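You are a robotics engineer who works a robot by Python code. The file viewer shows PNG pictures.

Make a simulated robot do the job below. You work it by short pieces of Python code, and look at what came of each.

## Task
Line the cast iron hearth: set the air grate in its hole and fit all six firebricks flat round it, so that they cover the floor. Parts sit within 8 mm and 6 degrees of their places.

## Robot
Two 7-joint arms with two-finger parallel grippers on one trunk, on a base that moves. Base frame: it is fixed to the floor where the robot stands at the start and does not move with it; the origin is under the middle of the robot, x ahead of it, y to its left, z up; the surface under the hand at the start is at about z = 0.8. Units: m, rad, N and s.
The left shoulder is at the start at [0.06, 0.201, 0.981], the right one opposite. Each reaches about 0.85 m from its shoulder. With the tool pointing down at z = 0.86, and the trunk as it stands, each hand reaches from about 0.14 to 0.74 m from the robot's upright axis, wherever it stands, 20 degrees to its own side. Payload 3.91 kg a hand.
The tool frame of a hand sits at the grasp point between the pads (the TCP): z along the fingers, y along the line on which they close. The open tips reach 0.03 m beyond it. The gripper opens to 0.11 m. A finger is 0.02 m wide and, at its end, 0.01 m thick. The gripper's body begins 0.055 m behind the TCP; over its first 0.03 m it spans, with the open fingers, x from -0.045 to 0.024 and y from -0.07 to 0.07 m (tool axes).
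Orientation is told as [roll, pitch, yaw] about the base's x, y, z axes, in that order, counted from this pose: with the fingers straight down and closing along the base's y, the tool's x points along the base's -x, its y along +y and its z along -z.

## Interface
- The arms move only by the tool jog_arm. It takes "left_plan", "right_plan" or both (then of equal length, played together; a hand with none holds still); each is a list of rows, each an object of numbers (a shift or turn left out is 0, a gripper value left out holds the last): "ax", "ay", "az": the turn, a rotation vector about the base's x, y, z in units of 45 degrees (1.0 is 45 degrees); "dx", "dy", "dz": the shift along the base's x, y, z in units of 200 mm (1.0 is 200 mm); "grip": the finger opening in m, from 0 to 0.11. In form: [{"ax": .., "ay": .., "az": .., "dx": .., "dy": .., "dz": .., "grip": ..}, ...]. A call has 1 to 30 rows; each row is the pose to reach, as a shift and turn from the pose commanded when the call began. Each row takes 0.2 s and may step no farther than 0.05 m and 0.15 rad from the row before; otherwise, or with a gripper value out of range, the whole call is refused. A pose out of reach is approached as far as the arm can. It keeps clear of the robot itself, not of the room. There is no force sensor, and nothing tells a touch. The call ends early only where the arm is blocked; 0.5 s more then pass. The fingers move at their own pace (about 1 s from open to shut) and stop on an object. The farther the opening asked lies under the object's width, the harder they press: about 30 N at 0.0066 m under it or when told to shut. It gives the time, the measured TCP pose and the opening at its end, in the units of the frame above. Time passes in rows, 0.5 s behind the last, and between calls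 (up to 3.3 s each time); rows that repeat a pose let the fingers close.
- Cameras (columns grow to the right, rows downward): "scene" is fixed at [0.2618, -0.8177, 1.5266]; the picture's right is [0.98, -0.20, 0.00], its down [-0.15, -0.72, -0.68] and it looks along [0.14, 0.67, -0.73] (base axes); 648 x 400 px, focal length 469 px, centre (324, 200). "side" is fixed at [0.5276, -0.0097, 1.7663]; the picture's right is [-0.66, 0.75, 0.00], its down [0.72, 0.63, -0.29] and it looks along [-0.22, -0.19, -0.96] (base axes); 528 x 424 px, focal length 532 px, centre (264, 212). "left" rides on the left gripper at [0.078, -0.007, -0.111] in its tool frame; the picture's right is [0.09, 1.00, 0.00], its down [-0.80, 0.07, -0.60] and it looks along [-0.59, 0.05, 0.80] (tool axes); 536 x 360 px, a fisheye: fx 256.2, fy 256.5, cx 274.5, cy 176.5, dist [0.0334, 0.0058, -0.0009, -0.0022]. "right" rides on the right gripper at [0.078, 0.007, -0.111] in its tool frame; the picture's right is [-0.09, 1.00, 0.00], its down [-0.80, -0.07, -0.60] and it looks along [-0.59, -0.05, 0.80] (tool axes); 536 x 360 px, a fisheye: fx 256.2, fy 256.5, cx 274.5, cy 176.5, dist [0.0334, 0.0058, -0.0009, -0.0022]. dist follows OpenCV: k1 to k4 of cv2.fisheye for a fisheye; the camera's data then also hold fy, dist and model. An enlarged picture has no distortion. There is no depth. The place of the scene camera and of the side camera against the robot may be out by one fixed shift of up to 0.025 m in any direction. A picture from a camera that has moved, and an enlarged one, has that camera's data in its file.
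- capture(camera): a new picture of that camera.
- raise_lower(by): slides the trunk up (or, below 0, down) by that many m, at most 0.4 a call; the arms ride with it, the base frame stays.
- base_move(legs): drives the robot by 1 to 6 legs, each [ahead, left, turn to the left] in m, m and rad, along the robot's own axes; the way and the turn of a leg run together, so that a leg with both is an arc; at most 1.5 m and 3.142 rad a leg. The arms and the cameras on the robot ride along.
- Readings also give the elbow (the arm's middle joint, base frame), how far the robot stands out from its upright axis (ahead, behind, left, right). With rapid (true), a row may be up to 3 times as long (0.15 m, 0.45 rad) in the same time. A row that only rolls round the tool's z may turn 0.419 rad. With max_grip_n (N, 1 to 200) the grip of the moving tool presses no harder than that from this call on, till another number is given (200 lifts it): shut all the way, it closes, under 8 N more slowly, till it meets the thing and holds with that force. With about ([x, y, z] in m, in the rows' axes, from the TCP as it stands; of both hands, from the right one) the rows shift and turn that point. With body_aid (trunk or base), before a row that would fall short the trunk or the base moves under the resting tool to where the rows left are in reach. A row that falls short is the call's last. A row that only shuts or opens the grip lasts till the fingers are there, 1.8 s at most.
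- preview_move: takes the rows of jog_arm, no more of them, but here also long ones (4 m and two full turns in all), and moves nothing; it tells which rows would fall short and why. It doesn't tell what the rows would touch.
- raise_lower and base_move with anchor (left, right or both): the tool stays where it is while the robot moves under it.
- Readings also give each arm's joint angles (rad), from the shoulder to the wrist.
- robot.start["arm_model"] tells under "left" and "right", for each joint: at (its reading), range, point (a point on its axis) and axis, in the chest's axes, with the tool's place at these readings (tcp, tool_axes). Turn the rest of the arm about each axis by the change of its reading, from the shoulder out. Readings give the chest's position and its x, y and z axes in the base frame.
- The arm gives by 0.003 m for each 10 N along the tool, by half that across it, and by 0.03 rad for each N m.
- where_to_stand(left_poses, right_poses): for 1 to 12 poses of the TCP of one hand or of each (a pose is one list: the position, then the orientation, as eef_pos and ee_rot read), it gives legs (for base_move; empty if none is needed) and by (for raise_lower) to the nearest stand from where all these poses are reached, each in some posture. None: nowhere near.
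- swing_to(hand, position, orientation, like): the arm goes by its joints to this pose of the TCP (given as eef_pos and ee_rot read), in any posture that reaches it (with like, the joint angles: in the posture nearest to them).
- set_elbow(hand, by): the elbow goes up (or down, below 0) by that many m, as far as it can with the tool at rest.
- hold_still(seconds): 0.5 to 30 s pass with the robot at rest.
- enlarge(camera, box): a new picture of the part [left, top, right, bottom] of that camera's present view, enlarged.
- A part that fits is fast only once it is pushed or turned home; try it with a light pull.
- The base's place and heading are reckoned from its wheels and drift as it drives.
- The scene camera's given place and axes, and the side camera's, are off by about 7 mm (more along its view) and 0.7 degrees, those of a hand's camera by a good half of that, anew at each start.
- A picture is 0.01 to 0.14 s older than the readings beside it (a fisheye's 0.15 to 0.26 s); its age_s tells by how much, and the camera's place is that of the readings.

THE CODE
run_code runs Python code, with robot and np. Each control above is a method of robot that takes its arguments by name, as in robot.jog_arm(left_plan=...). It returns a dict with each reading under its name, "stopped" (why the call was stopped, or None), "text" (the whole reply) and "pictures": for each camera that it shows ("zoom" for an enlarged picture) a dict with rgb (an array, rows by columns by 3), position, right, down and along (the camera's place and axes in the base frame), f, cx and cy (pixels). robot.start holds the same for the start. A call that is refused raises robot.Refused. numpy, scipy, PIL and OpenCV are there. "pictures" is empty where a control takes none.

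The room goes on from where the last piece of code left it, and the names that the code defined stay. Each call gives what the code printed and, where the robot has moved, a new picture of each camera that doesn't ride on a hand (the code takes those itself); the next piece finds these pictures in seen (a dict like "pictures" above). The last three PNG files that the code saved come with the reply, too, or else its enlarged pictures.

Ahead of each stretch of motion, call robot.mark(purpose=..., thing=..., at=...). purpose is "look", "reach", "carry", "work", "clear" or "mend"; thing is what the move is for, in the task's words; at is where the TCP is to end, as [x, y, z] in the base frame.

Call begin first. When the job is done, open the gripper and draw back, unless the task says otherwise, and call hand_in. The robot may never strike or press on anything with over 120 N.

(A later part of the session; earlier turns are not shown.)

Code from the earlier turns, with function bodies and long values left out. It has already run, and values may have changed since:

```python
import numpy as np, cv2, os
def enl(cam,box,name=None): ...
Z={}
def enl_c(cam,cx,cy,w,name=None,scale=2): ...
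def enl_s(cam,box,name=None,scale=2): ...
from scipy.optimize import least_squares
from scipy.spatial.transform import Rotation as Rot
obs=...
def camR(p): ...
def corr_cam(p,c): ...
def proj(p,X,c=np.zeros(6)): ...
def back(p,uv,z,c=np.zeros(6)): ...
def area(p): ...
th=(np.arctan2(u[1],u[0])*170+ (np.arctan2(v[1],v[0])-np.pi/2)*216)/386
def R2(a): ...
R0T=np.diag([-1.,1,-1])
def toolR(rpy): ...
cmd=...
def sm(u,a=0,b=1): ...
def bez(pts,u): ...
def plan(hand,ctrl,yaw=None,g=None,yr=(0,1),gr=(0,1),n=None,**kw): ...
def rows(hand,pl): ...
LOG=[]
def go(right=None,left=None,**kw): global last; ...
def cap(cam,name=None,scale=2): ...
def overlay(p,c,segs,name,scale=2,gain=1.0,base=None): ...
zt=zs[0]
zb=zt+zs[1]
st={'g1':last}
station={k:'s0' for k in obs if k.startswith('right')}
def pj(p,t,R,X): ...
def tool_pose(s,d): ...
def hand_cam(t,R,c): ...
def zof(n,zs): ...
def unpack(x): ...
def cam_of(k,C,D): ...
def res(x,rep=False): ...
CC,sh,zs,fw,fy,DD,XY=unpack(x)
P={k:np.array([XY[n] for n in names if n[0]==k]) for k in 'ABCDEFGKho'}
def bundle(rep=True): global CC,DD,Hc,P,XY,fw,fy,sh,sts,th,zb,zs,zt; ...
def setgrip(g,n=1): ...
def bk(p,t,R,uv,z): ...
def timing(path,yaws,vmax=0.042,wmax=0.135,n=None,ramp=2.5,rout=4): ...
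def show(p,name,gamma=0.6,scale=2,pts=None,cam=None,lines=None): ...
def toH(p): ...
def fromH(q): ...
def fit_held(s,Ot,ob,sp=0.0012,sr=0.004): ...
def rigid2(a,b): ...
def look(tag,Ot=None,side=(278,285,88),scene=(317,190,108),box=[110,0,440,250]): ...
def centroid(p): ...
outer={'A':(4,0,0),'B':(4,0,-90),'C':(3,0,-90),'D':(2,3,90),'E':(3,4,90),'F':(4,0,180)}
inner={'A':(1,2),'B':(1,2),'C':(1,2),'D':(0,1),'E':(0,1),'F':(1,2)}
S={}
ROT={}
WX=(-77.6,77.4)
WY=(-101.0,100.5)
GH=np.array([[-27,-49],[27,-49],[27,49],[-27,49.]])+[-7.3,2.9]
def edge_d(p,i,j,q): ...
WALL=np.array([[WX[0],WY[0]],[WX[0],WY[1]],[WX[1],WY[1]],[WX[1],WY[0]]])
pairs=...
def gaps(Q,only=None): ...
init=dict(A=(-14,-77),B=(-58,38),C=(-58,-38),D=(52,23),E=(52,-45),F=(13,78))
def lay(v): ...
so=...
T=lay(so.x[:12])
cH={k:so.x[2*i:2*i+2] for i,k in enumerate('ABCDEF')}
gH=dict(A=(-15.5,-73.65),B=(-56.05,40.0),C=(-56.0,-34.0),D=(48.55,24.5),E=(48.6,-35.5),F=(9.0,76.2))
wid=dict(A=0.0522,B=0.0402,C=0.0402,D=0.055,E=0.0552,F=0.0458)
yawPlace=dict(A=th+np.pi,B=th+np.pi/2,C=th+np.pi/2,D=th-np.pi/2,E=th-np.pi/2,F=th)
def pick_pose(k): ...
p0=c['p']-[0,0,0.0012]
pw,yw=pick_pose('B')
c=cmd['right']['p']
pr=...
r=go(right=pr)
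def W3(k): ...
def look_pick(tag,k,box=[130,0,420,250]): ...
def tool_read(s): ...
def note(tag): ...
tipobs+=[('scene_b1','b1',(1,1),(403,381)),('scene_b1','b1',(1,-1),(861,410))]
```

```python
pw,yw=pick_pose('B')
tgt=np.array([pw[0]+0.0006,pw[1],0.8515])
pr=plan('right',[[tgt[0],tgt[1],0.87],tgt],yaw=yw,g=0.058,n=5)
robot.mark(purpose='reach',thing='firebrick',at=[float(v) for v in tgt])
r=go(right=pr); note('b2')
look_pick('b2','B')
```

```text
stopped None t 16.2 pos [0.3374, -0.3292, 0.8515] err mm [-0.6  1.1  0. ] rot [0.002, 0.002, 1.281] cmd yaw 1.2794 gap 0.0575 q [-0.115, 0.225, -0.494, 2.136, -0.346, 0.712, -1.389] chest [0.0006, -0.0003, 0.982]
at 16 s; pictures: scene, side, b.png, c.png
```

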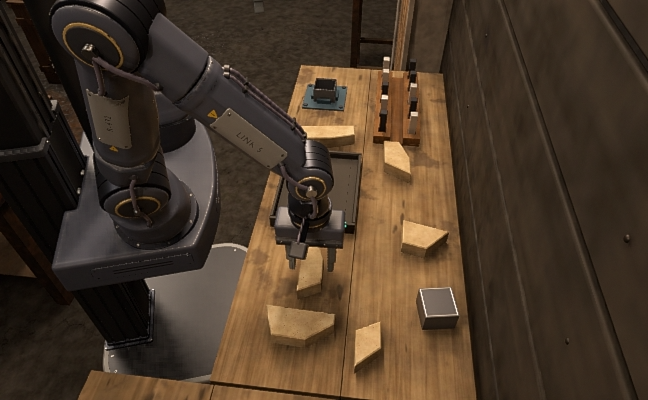

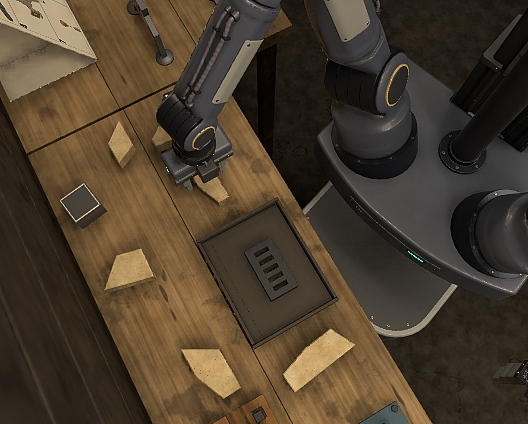

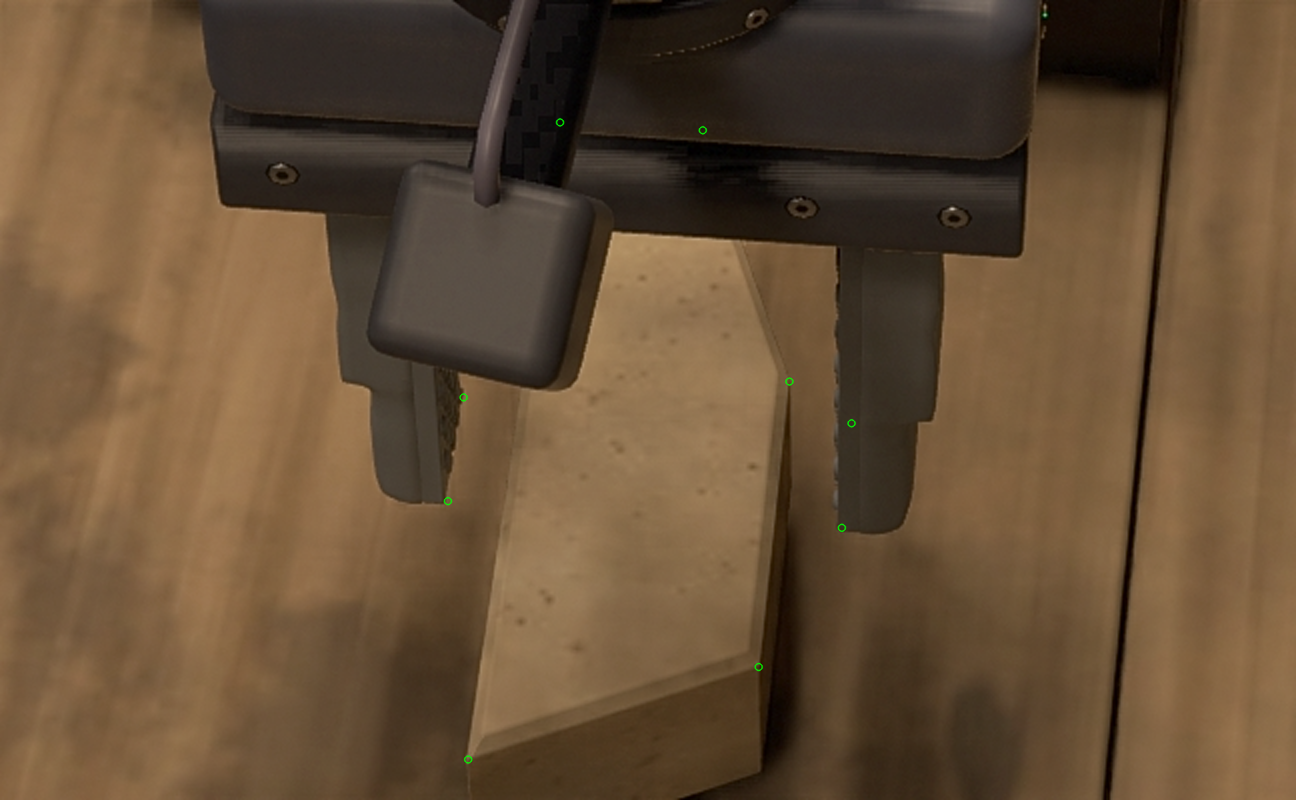

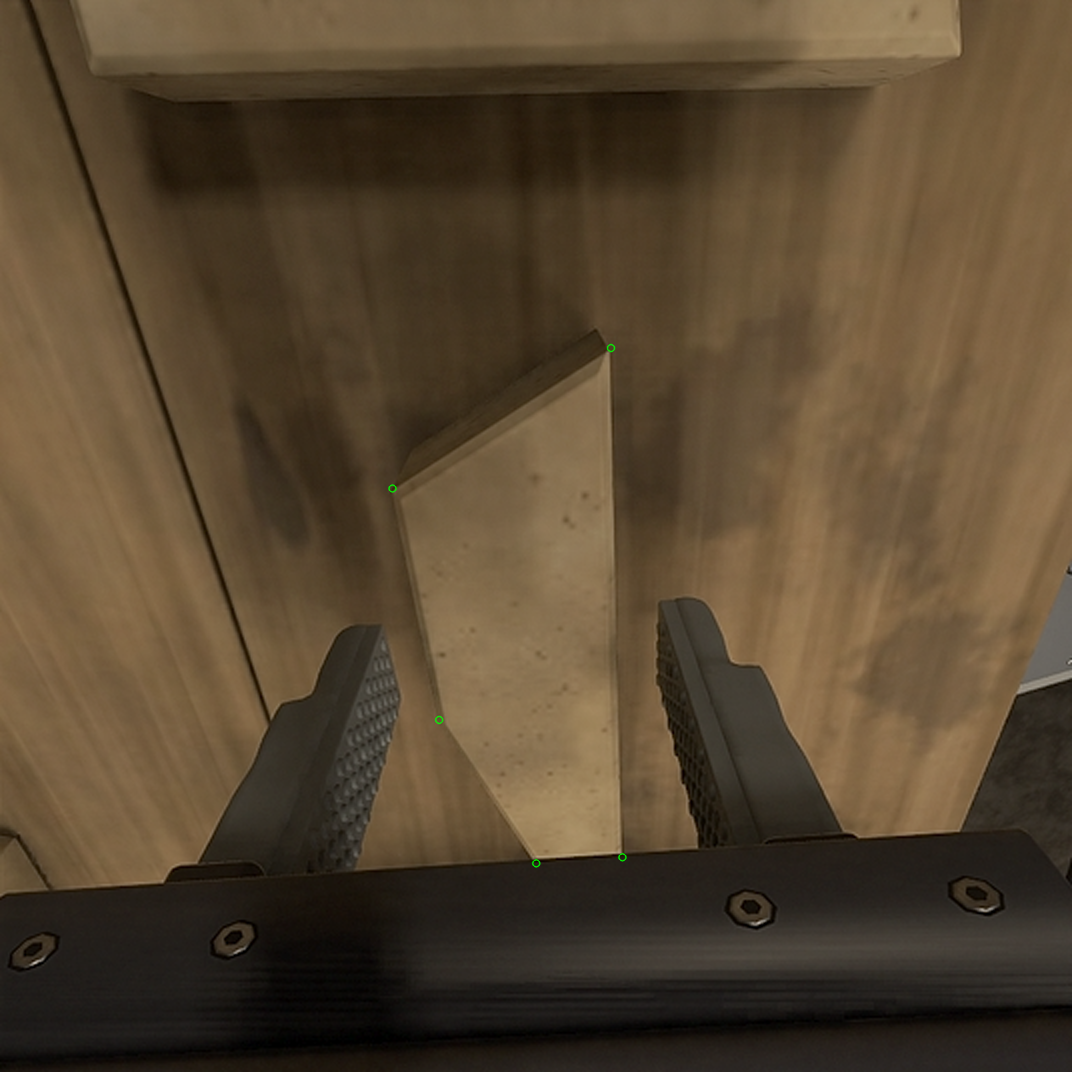

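```python
r=setgrip(0.0); note('b3')
Z['right_b3']=enl_s('right',[190,40,360,230]); 
def held(k,depth=0.0086):
    # brick's corners (under the top chamfer) in the tool frame, as planned
    W=np.c_[fromH(T[k]),np.zeros(len(T[k]))]; t=np.r_[fromH(gH[k]),0]
    O=(W-t)@toolR([0,0,yawPlace[k]]); O[:,2]=0.03-depth+0.002
    return O
Ob=held('B')
tt,RR=tool_pose(st['b3'],np.zeros(6))
show(Z['right_b3'],'a.png',pts=tt+Ob@RR.T,cam=hand_cam(tt,RR,CC['right']),gamma=0.8)
print(abs(r['right_finger_gap']-wid['B']))
```

```text
stopped None t 17.6 pos [0.3348, -0.3291, 0.8533] err mm [-3.2  1.2  1.8] rot [-0.001, 0.004, 1.278] cmd yaw 1.2794 gap 0.0402 q [-0.119, 0.22, -0.496, 2.14, -0.351, 0.71, -1.384] chest [0.0006, -0.0003, 0.982]
0.0
at 18 s; pictures: scene, side, a.png
```

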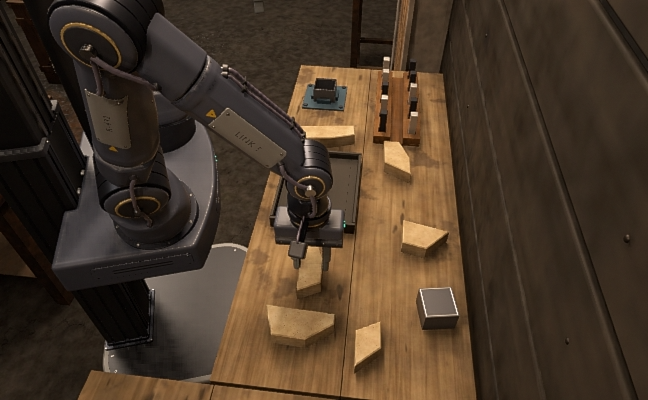

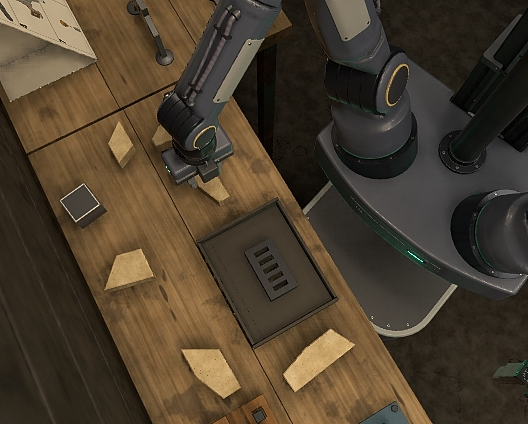

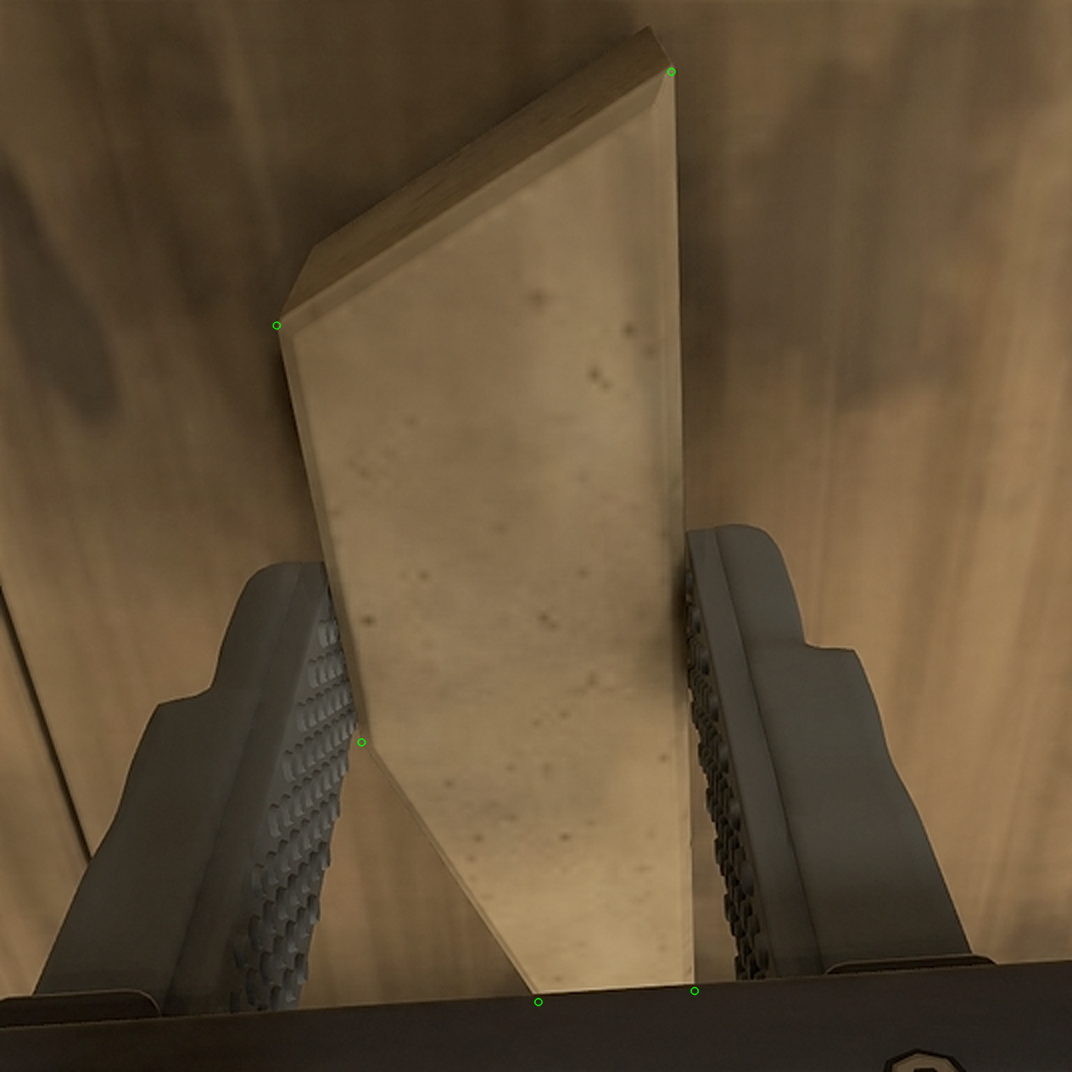

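```python
def carry(k,zh=0.886,ztop=0.935,vmax=0.036,wmax=0.135,yr=(0.2,0.8),off=(0,0)):
    c=cmd['right']['p']; q=fromH(np.array(gH[k])+off)
    pr=plan('right',[[c[0],c[1],ztop],[c[0],c[1],ztop+0.015],[q[0],q[1],ztop+0.02],[q[0],q[1],ztop+0.005],[q[0],q[1],zh]],yaw=yawPlace[k],yr=yr,vmax=vmax,wmax=wmax)
    return pr,q
pr,q=carry('B')
print([tuple(p.round(3)) for p,_,_ in pr][:4],len(pr))
robot.mark(purpose='carry',thing='firebrick',at=[float(q[0]),float(q[1]),0.861])
r=go(right=pr); note('b4')
def px(cam,X):
    p=robot.start['pictures'][cam]; return pj(p,*corr_cam(p,CC[cam]),X)[0]
def look_place(tag,k,Ot,box=[130,0,420,250]):
    X=np.r_[fromH(cH[k]),0.85]; a=px('side',X); b=px('scene',X)
    look(tag,Ot,side=(a[0],a[1],88),scene=(b[0],b[1],108),box=box)
look_place('b4','B',Ob)
```

```text
[(np.float64(0.338), np.float64(-0.33), np.float64(0.856)), (np.float64(0.338), np.float64(-0.329), np.float64(0.879)), (np.float64(0.339), np.float64(-0.316), np.float64(0.911)), (np.float64(0.34), np.float64(-0.286), np.float64(0.929))] 13
stopped None t 20.5 pos [0.3475, -0.0683, 0.8861] err mm [-3.1  2.4  0.1] rot [-0.003, 0.0, 1.246] cmd yaw 1.2459 gap 0.0402 q [-0.665, 0.438, -0.183, 2.061, -0.312, 0.841, -0.524] chest [0.0008, -0.0001, 0.9814]
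pred [[-77.8 -17.5]
 [-37.8   1.5]
 [-37.7  52.6]
 [-55.4 100.1]
 [-78.   99.8]] [0.8626 0.8627 0.8627 0.8627 0.8626] [-57.3  47.3]
at 21 s; pictures: scene, side, a.png, b.png, c.png
```

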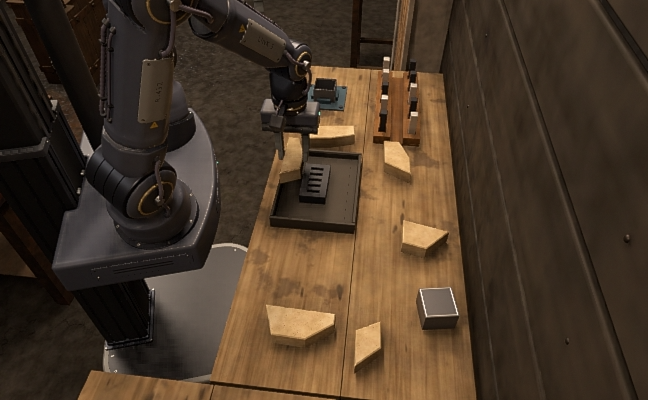

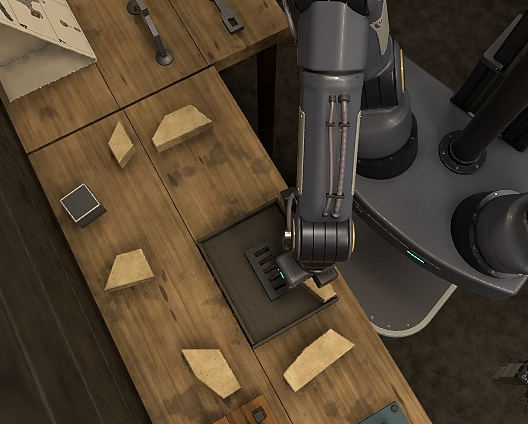

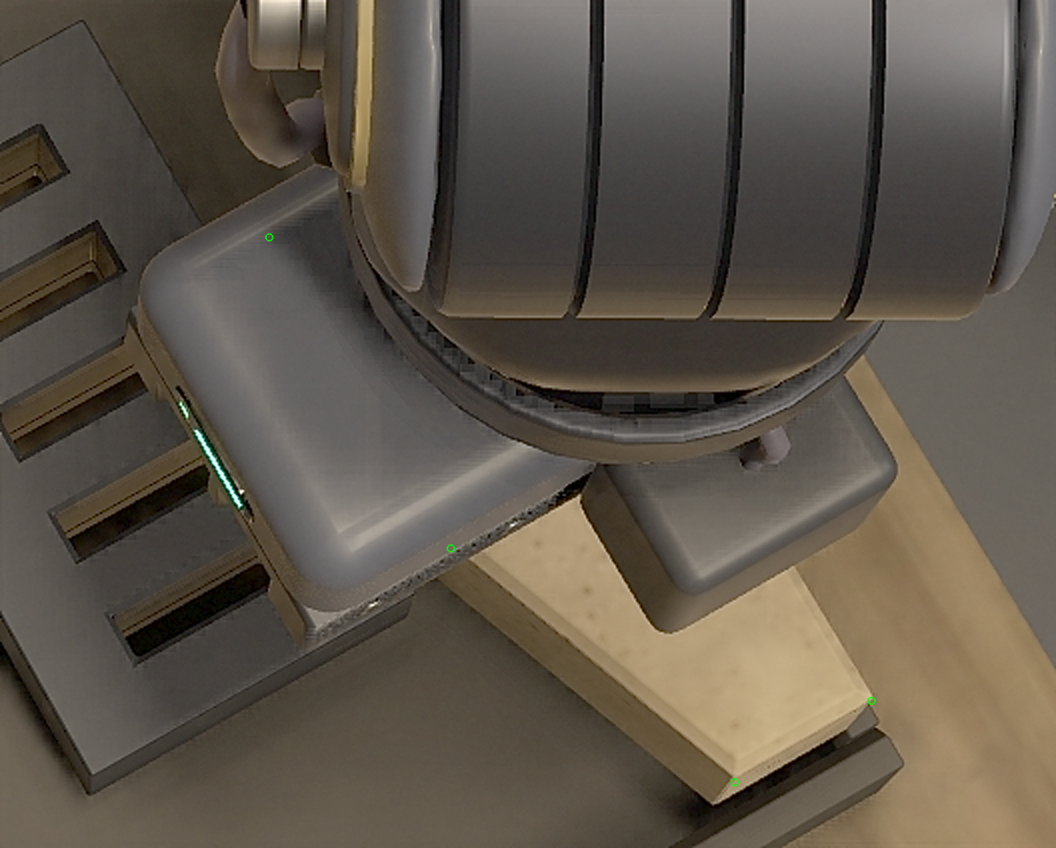

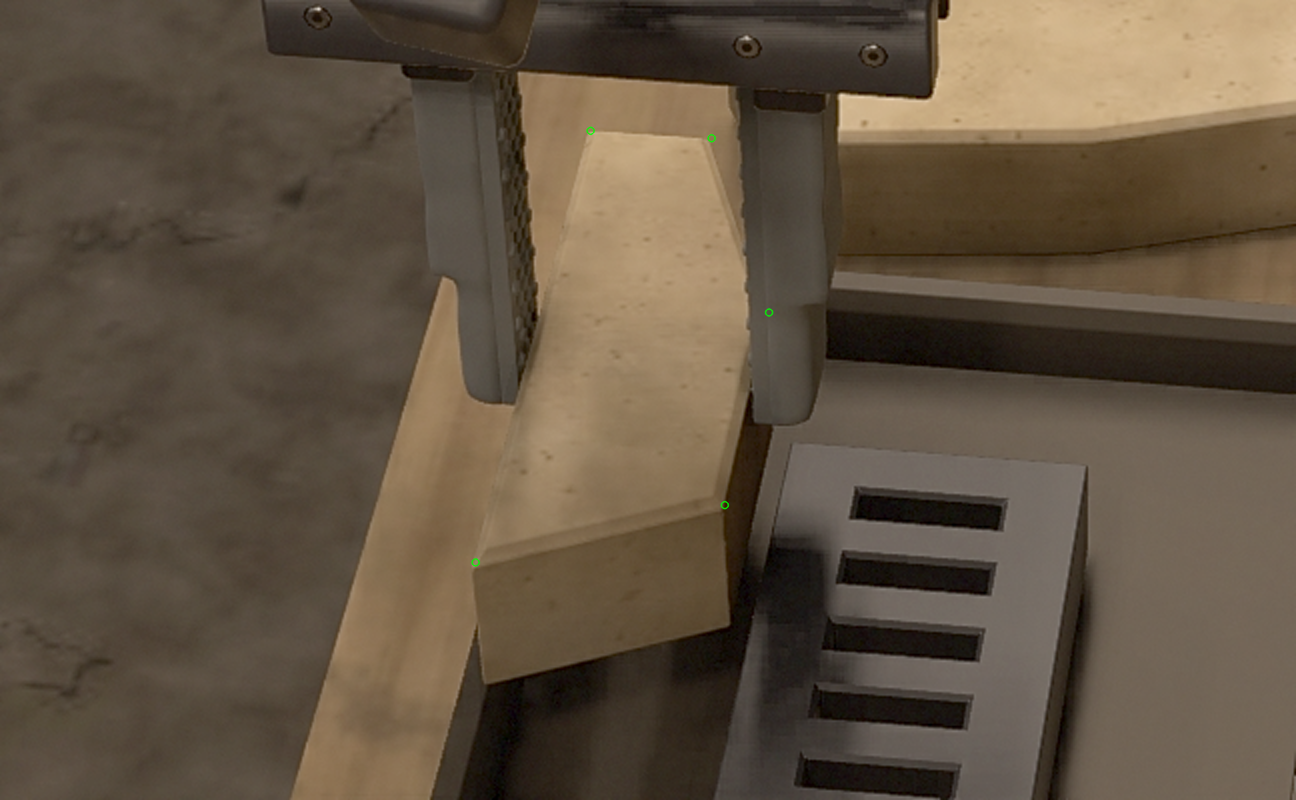

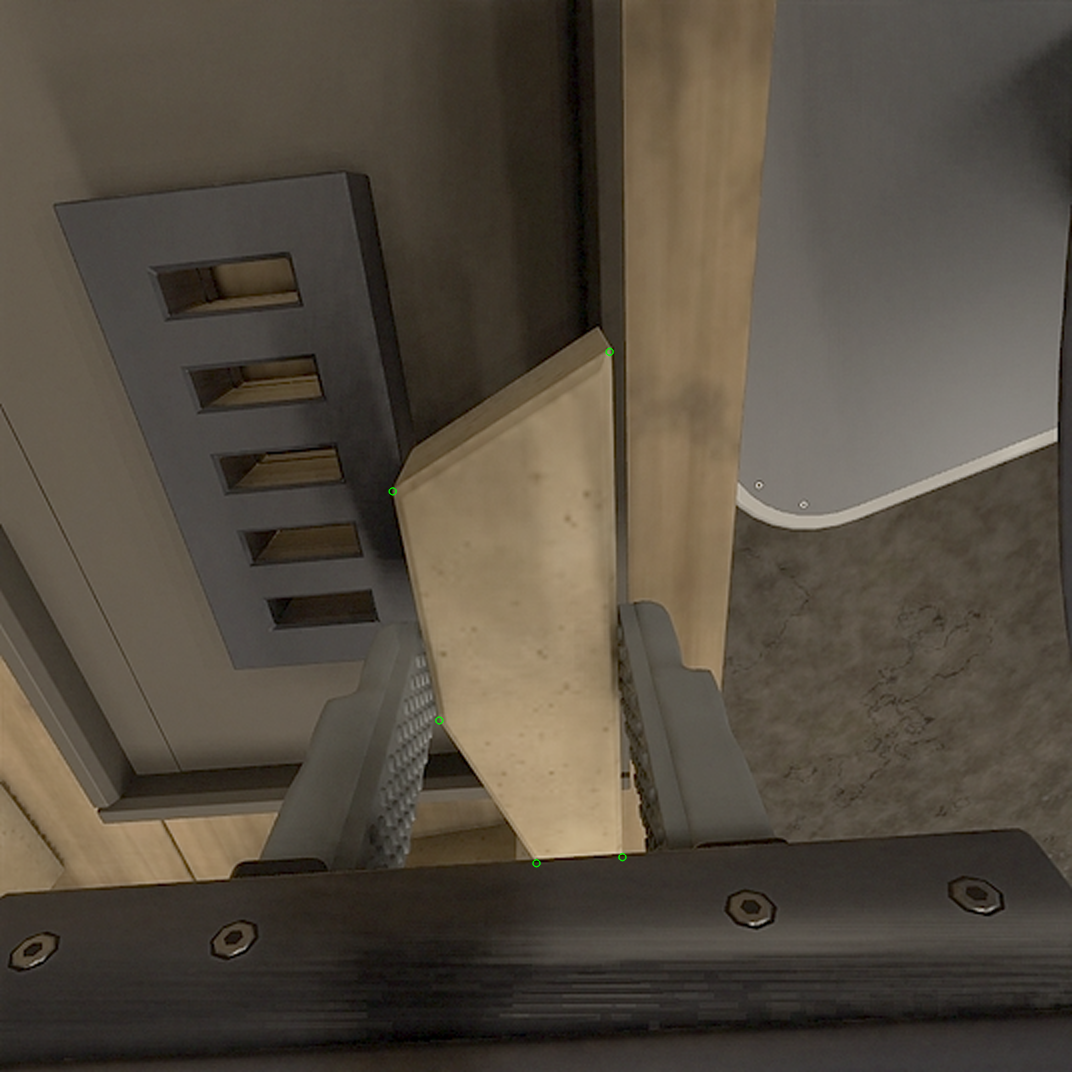

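```python
zG=zt+zs[4]+zs[2]-zs[3]; zf=zt+zs[4]; HB=zs[1]
Gw=np.array([bk(Z['side_b1'],*corr_cam(Z['side_b1'],CC['side']),uv,zG) for uv in [(533,11),(216,185),(544,765),(866,581)]])
print(toH(Gw).round(1),zG,zf)
WP={f'G{i}':Gw[i] for i in range(4)}
for i in range(4): WP[f'o{i}']=np.r_[P['o'][i],zt+zs[5]]
def est(tag,k,Ot,ob,wob,T_=None):
    s=st[tag]; O=np.r_[Ot,Ot+[0,0,HB]]; n=len(Ot)
    idx=lambda m:int(m[1])+(n if m.endswith('b') else 0)
    def model(x):
        tt,RR=tool_pose(s,x[:6]); Ox=(O-[0,0,0.027])@Rot.from_rotvec(x[9:12]).as_matrix().T+[0,0,0.027]+x[6:9]
        return tt,RR,Ox,tt+Ox@RR.T
    def f(x):
        tt,RR,Ox,W=model(x); r=[]
        cam=lambda c:hand_cam(tt,RR,CC['right']) if c=='right' else corr_cam(Z[c+'_'+tag],CC[c])
        for c,o in ob.items():
            for m,uv in o.items(): r+=list((pj(Z[c+'_'+tag],*cam(c),W[idx(m)])[0]*2-uv)/1.5)
        for m,uv in wob.items(): r+=list((pj(Z['right_'+tag],*cam('right'),WP[m])[0]*2-uv)/1.5)
        return np.r_[r,x[:3]/0.0012,x[3:6]/0.004,x[6:9]/[0.0015,0.0004,0.0012],x[9:12]/[0.003,0.01,0.003]]
    so=least_squares(f,np.zeros(12),x_scale=0.001,loss='soft_l1'); tt,RR,Ox,W=model(so.x)
    print('tool d',(so.x[:6]*1000).round(1),'in hand',(so.x[6:]*1000).round(1)); print('res',(so.fun[:-12]*1.5).round(0))
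    print('tool-cmd mm',((tt-s['cmd']['p'])*1000).round(1),'tip z',round(tt[2]-0.03,4),'bottom z',W[n:,2].round(4))
    Bh=toH(W[n:]); Tk=T[k] if T_ is None else T_
    ang,ca,cb=rigid2(Bh,Tk); g=toH(tt); dg=cb+R2(ang)@(g-ca)-g
    print('need turn deg',np.degrees(ang).round(2),'shift in hearth mm',dg.round(2))
    Q=dict(NOW); Q[k]=Bh; print({a:b.round(1).tolist() for a,b in gaps(Q,k).items()})
    return dict(ang=ang,d=R2(th)@dg/1000,drop=W[n:,2].mean()-zf,tipgap=tt[2]-0.03-zG,Ot=Ox[:n],W=W,tt=tt)
NOW={'W':WALL,'G':toH(Gw)}
e=est('b4','B',Ob,{'side':dict(B3=(734,782),B4=(871,701),B3b=(715,804)),'scene':dict(B0=(473,568),B1=(723,509),B3=(711,138),B4=(590,131),B0b=(485,685),B1b=(729,626)),'right':dict(B0=(610,349),B1=(394,489),B0b=(598,327),B1b=(412,450))},dict(G0=(347,171),G1=(54,205),G2=(235,668),o2=(103,822)))
print(e['d'],e['drop'],e['tipgap'])
```

```text
[[-34.3 -46. ]
 [ 19.6 -46. ]
 [ 19.5  51.9]
 [-34.3  51.8]] 0.8316017047928073 0.8104064872969552
tool d [-0.3 -0.  -0.1  0.6  2.7  0.8] in hand [ 0.2 -0.1  0.4  0.  -8.8  2.4]
res [ 0. -2.  0. -3. -1.  3.  1. -0. -0.  1. -1.  2. -0.  1.  0. -3.  0. -1.
 -0.  1. -1. -0.  0.  2.  2. -0. -3. -1.  0. -1.  1. -0.  2.  2.]
tool-cmd mm [-1.8  1.2 -0.1] tip z 0.8559 bottom z [0.8342 0.8344 0.8348 0.8352 0.8352]
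need turn deg 0.09 shift in hearth mm [ 2.02 -0.54]
{'B40-W': [-0.5, -0.6], 'B34-W': [0.5, 0.8], 'B12-G': [3.8, 3.6]}
[ 0.00174093 -0.00115583] 0.02433757041419593 0.024307950060083017
at 21 s; pictures: none, as the robot has not moved
```

```python
def lower(e,bias=(0,0),extra=0.0,n=7):
    c=cmd['right']['p']; d=e['d']+R2(th)@np.array(bias)/1000
    dz=min(e['drop'],e['tipgap']+0.0003)+extra
    tgt=np.array([c[0]+d[0],c[1]+d[1],c[2]-dz]); yaw0=cmd['right']['yaw']; g=cmd['right']['g']
    fl=[0.6,1,1,1,1,1,1]; fz=[0.01,0.05,0.2,0.48,0.76,0.94,1.0]
    pr=[(np.array([c[0]+d[0]*a,c[1]+d[1]*a,c[2]-dz*b]),yaw0+e['ang']*a,g) for a,b in zip(fl,fz)]
    robot.mark(purpose='carry',thing='firebrick',at=[float(v) for v in tgt])
    return go(right=pr)
Ob=e['Ot']
r=lower(e,bias=(-0.25,0.1)); note('b5')
look_place('b5','B',Ob)
```

```text
stopped None t 22.1 pos [0.3516, -0.0697, 0.866] err mm [-0.5  2.   4.3] rot [-0.001, 0.002, 1.248] cmd yaw 1.2474 gap 0.0402 q [-0.644, 0.489, -0.19, 2.079, -0.325, 0.768, -0.524] chest [0.0008, 0.0, 0.9815]
pred [[-74.8 -18. ]
 [-34.8   1. ]
 [-34.6  52.1]
 [-52.3  99.6]
 [-74.9  99.3]] [0.8396 0.8398 0.8401 0.8405 0.8404] [-54.3  46.8]
at 22 s; pictures: scene, side, a.png, b.png, c.png
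```

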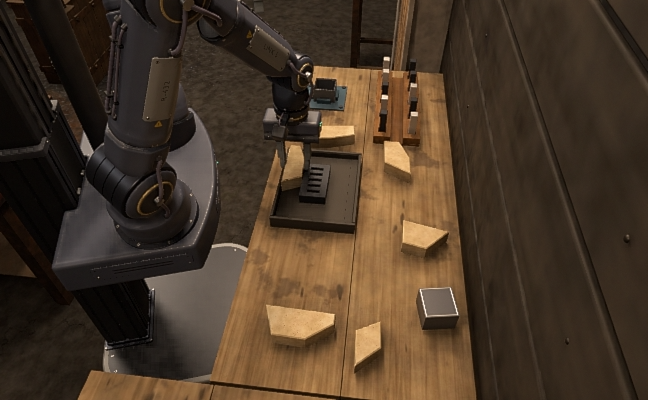

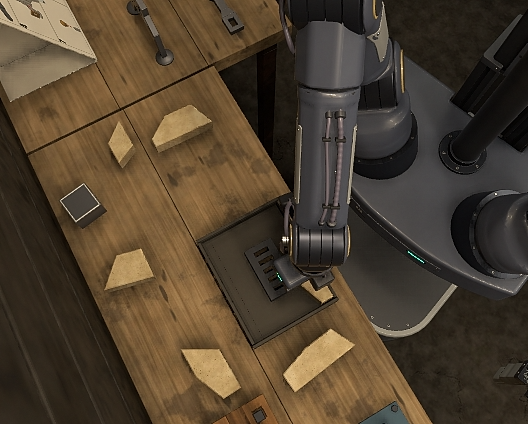

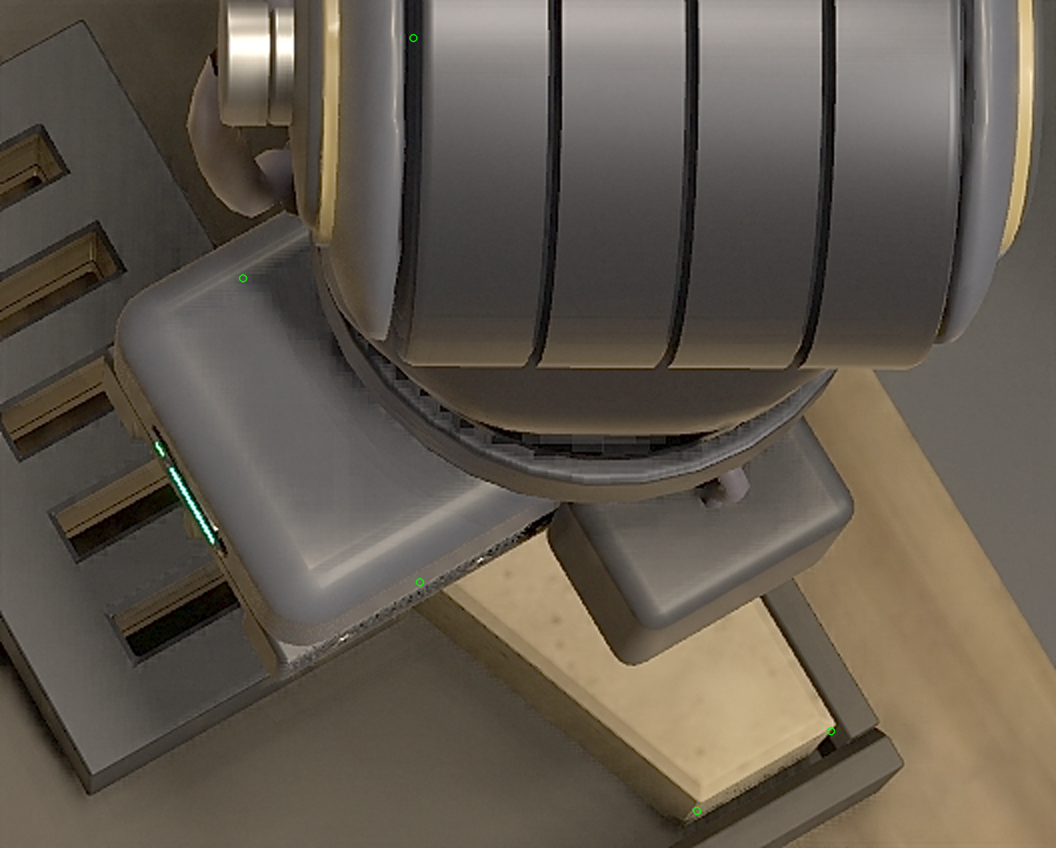

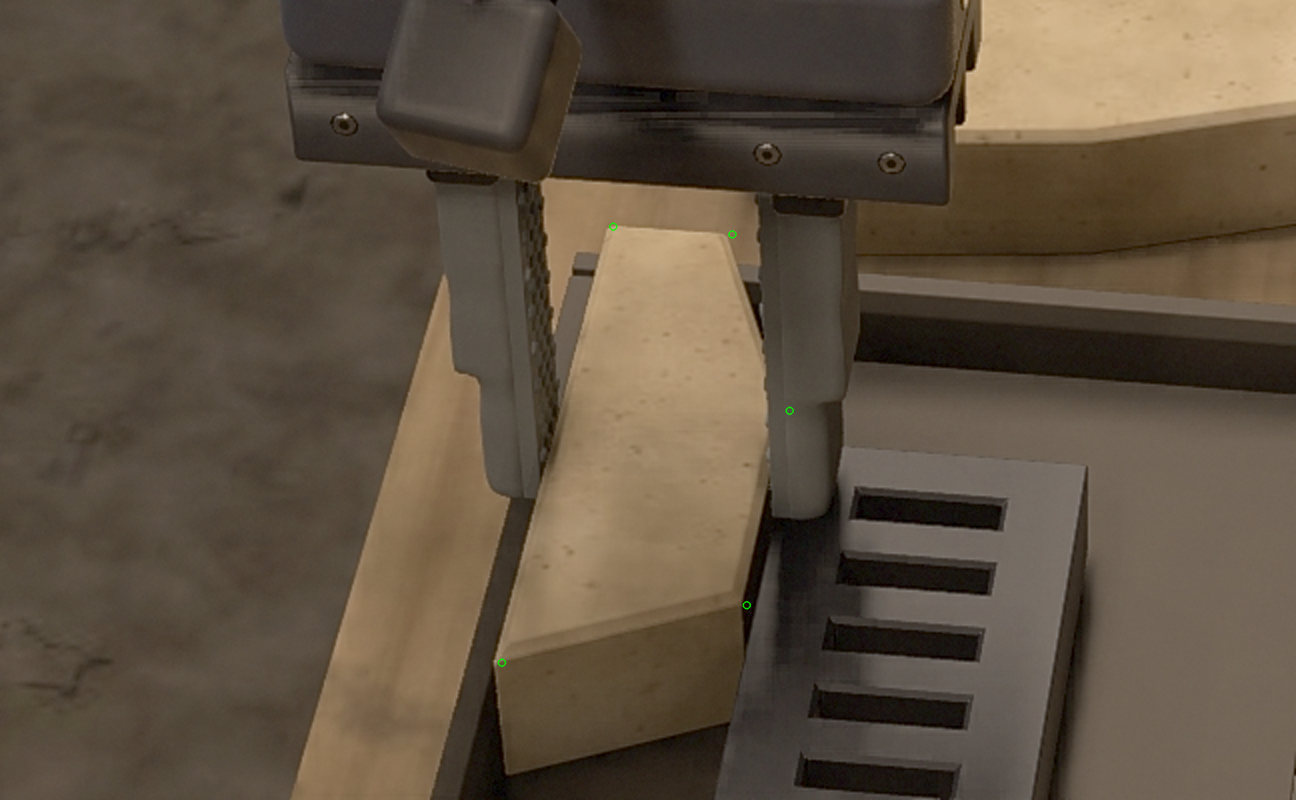

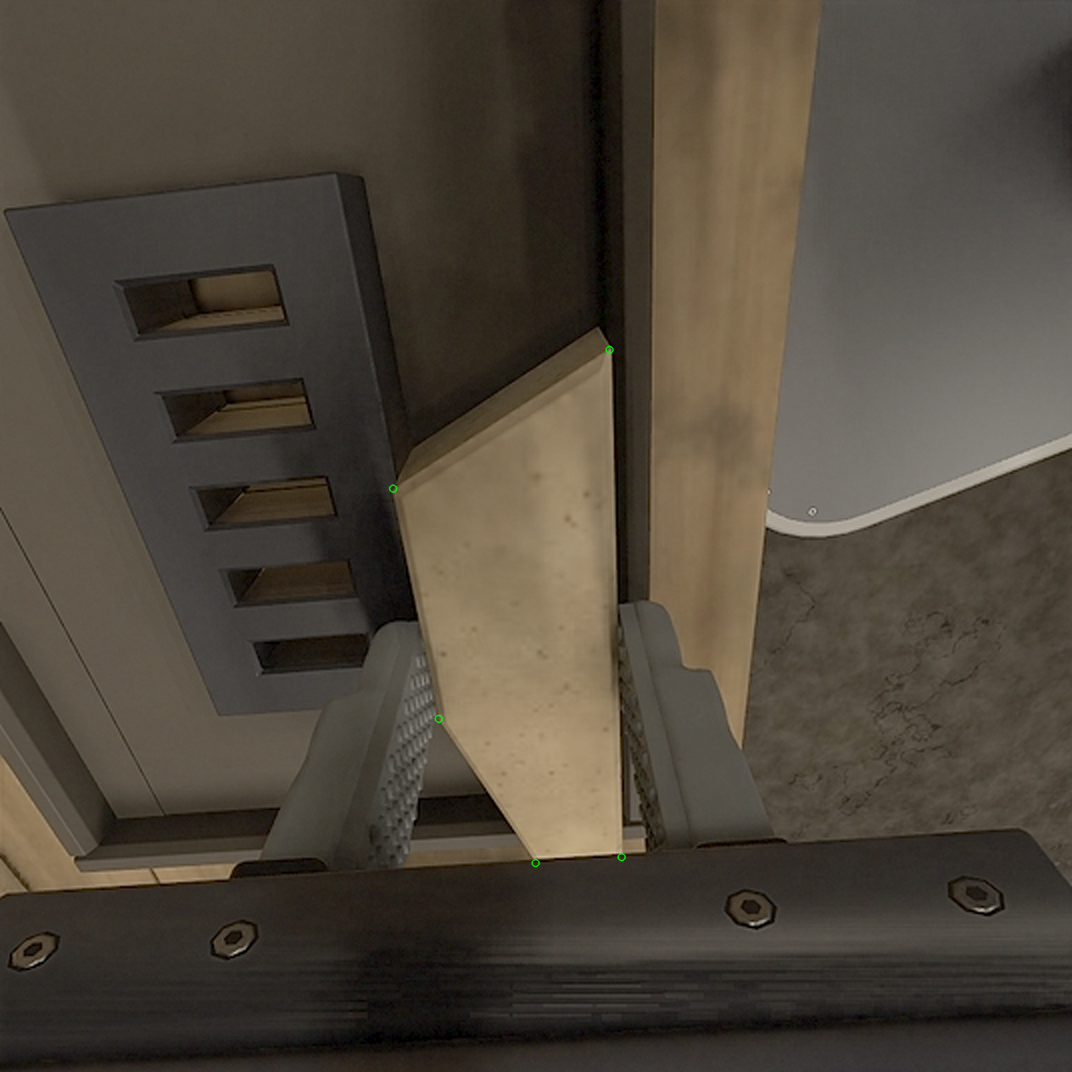

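```python
e=est('b5','B',Ob,{'side':dict(B3=(699,807),B4=(835,727)),'scene':dict(B0=(494,662),B1=(740,604),B3=(728,234),B4=(608,227),B0b=(506,775)),'right':dict(B0=(610,349),B1=(394,489),B0b=(598,327),B1b=(412,450))},dict(G0=(337,173),G1=(5,211),G2=(219,715),o2=(79,869)))
print(e['d'],e['drop'],e['tipgap'])
```

```text
tool d [-1.2 -0.5  1.4 -2.6 -1.  -0.6] in hand [-0.4 -0.   0.9  1.3  0.8  1.6]
res [ 1. -3. -1. -2.  1. -0.  1.  0. -0.  1.  1.  0.  0. -1. -0.  3.  1. -0.
  0.  2.  3. -1. -3. -2. -0. -1. -0. -1.  3.  5.]
tool-cmd mm [-1.5  0.4  3.6] tip z 0.8353 bottom z [0.8128 0.8131 0.8133 0.8134 0.8133]
need turn deg 0.14 shift in hearth mm [-0.51  0.56]
{'B40-W': [2.1, 1.9], 'B34-W': [1.7, 1.9], 'B12-G': [1.3, 1.0]}
[-0.00030522  0.00069916] 0.0027671224636195424 0.0036746448100422047
at 22 s; pictures: none, as the robot has not moved
```

```python
r=robot.capture(camera='scene'); print(r['text'])
st['b5b']=dict(st['b5'])
X=np.r_[fromH(cH['B']),0.85]; b=px('scene',X)
p=enl_c('scene',b[0],b[1],108)
a=Z['scene_b5']['rgb'].astype(np.float32).mean(2); bb=p['rgb'].astype(np.float32).mean(2)
print(cv2.phaseCorrelate(a[20:110,140:480].copy(),bb[20:110,140:480].copy()))
show(p,'b.png')
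```

```text
taken
((0.016333995435530824, 0.0026716349009632268), 0.9845426230960422)
at 22 s; pictures: b.png
```

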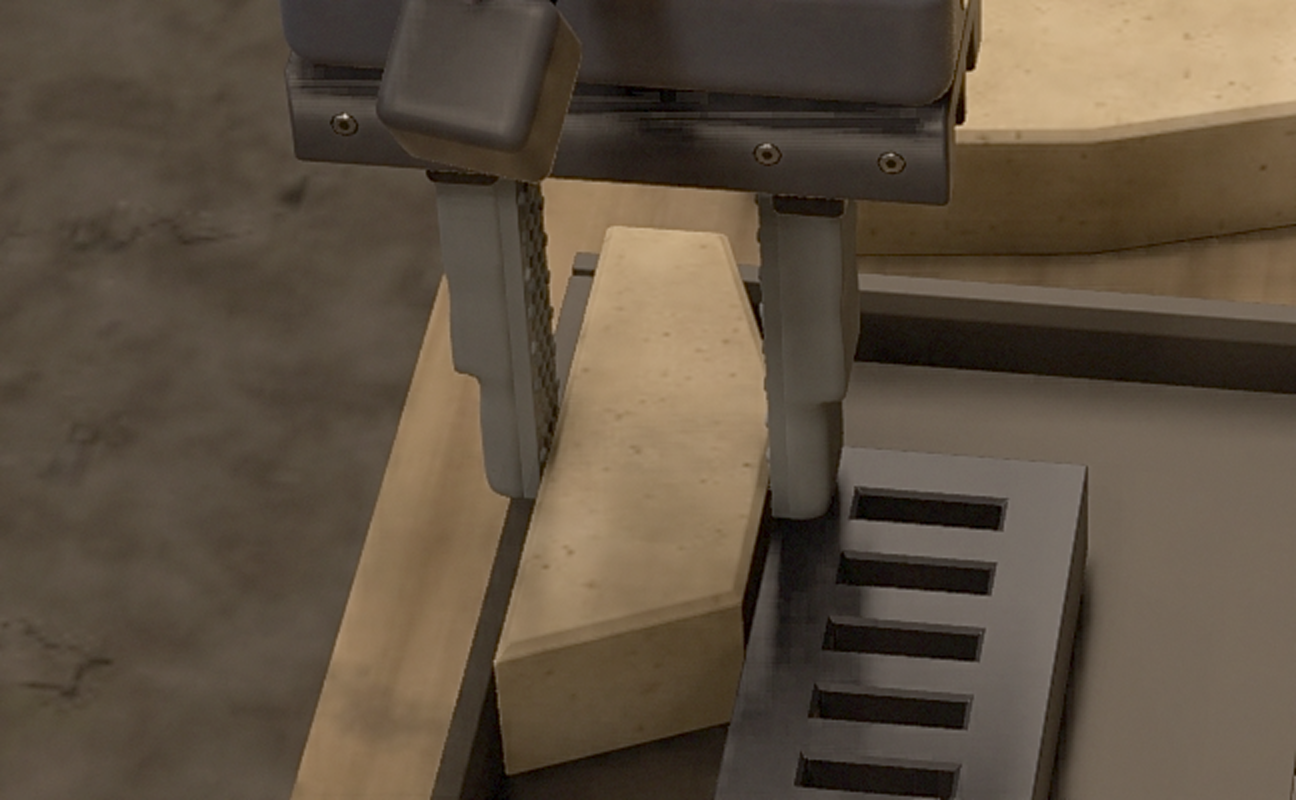

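```python
def nudge(d,dz,ang=0.0):
    c=cmd['right']; tgt=c['p']+[d[0],d[1],-dz]
    pr=[(c['p']+(tgt-c['p'])*a,c['yaw']+ang*a,c['g']) for a in (0.5,1.0)]
    robot.mark(purpose='carry',thing='firebrick',at=[float(v) for v in tgt])
    return go(right=pr)
r=nudge(e['d']*0.8,0.003); note('b6')
look_place('b6','B',Ob)
```

```text
stopped None t 22.5 pos [0.3517, -0.0697, 0.8659] err mm [-0.2  1.4  7.2] rot [0.001, 0.001, 1.249] cmd yaw 1.2474 gap 0.0402 q [-0.641, 0.492, -0.188, 2.075, -0.323, 0.77, -0.527] chest [0.0004, -0.0003, 0.9817]
pred [[-74.9 -17.8]
 [-34.9   1.2]
 [-34.8  52.3]
 [-52.6  99.8]
 [-75.1  99.5]] [0.8381 0.8382 0.8386 0.839  0.839 ] [-54.5  47. ]
at 23 s; pictures: scene, side, a.png, b.png, c.png
```

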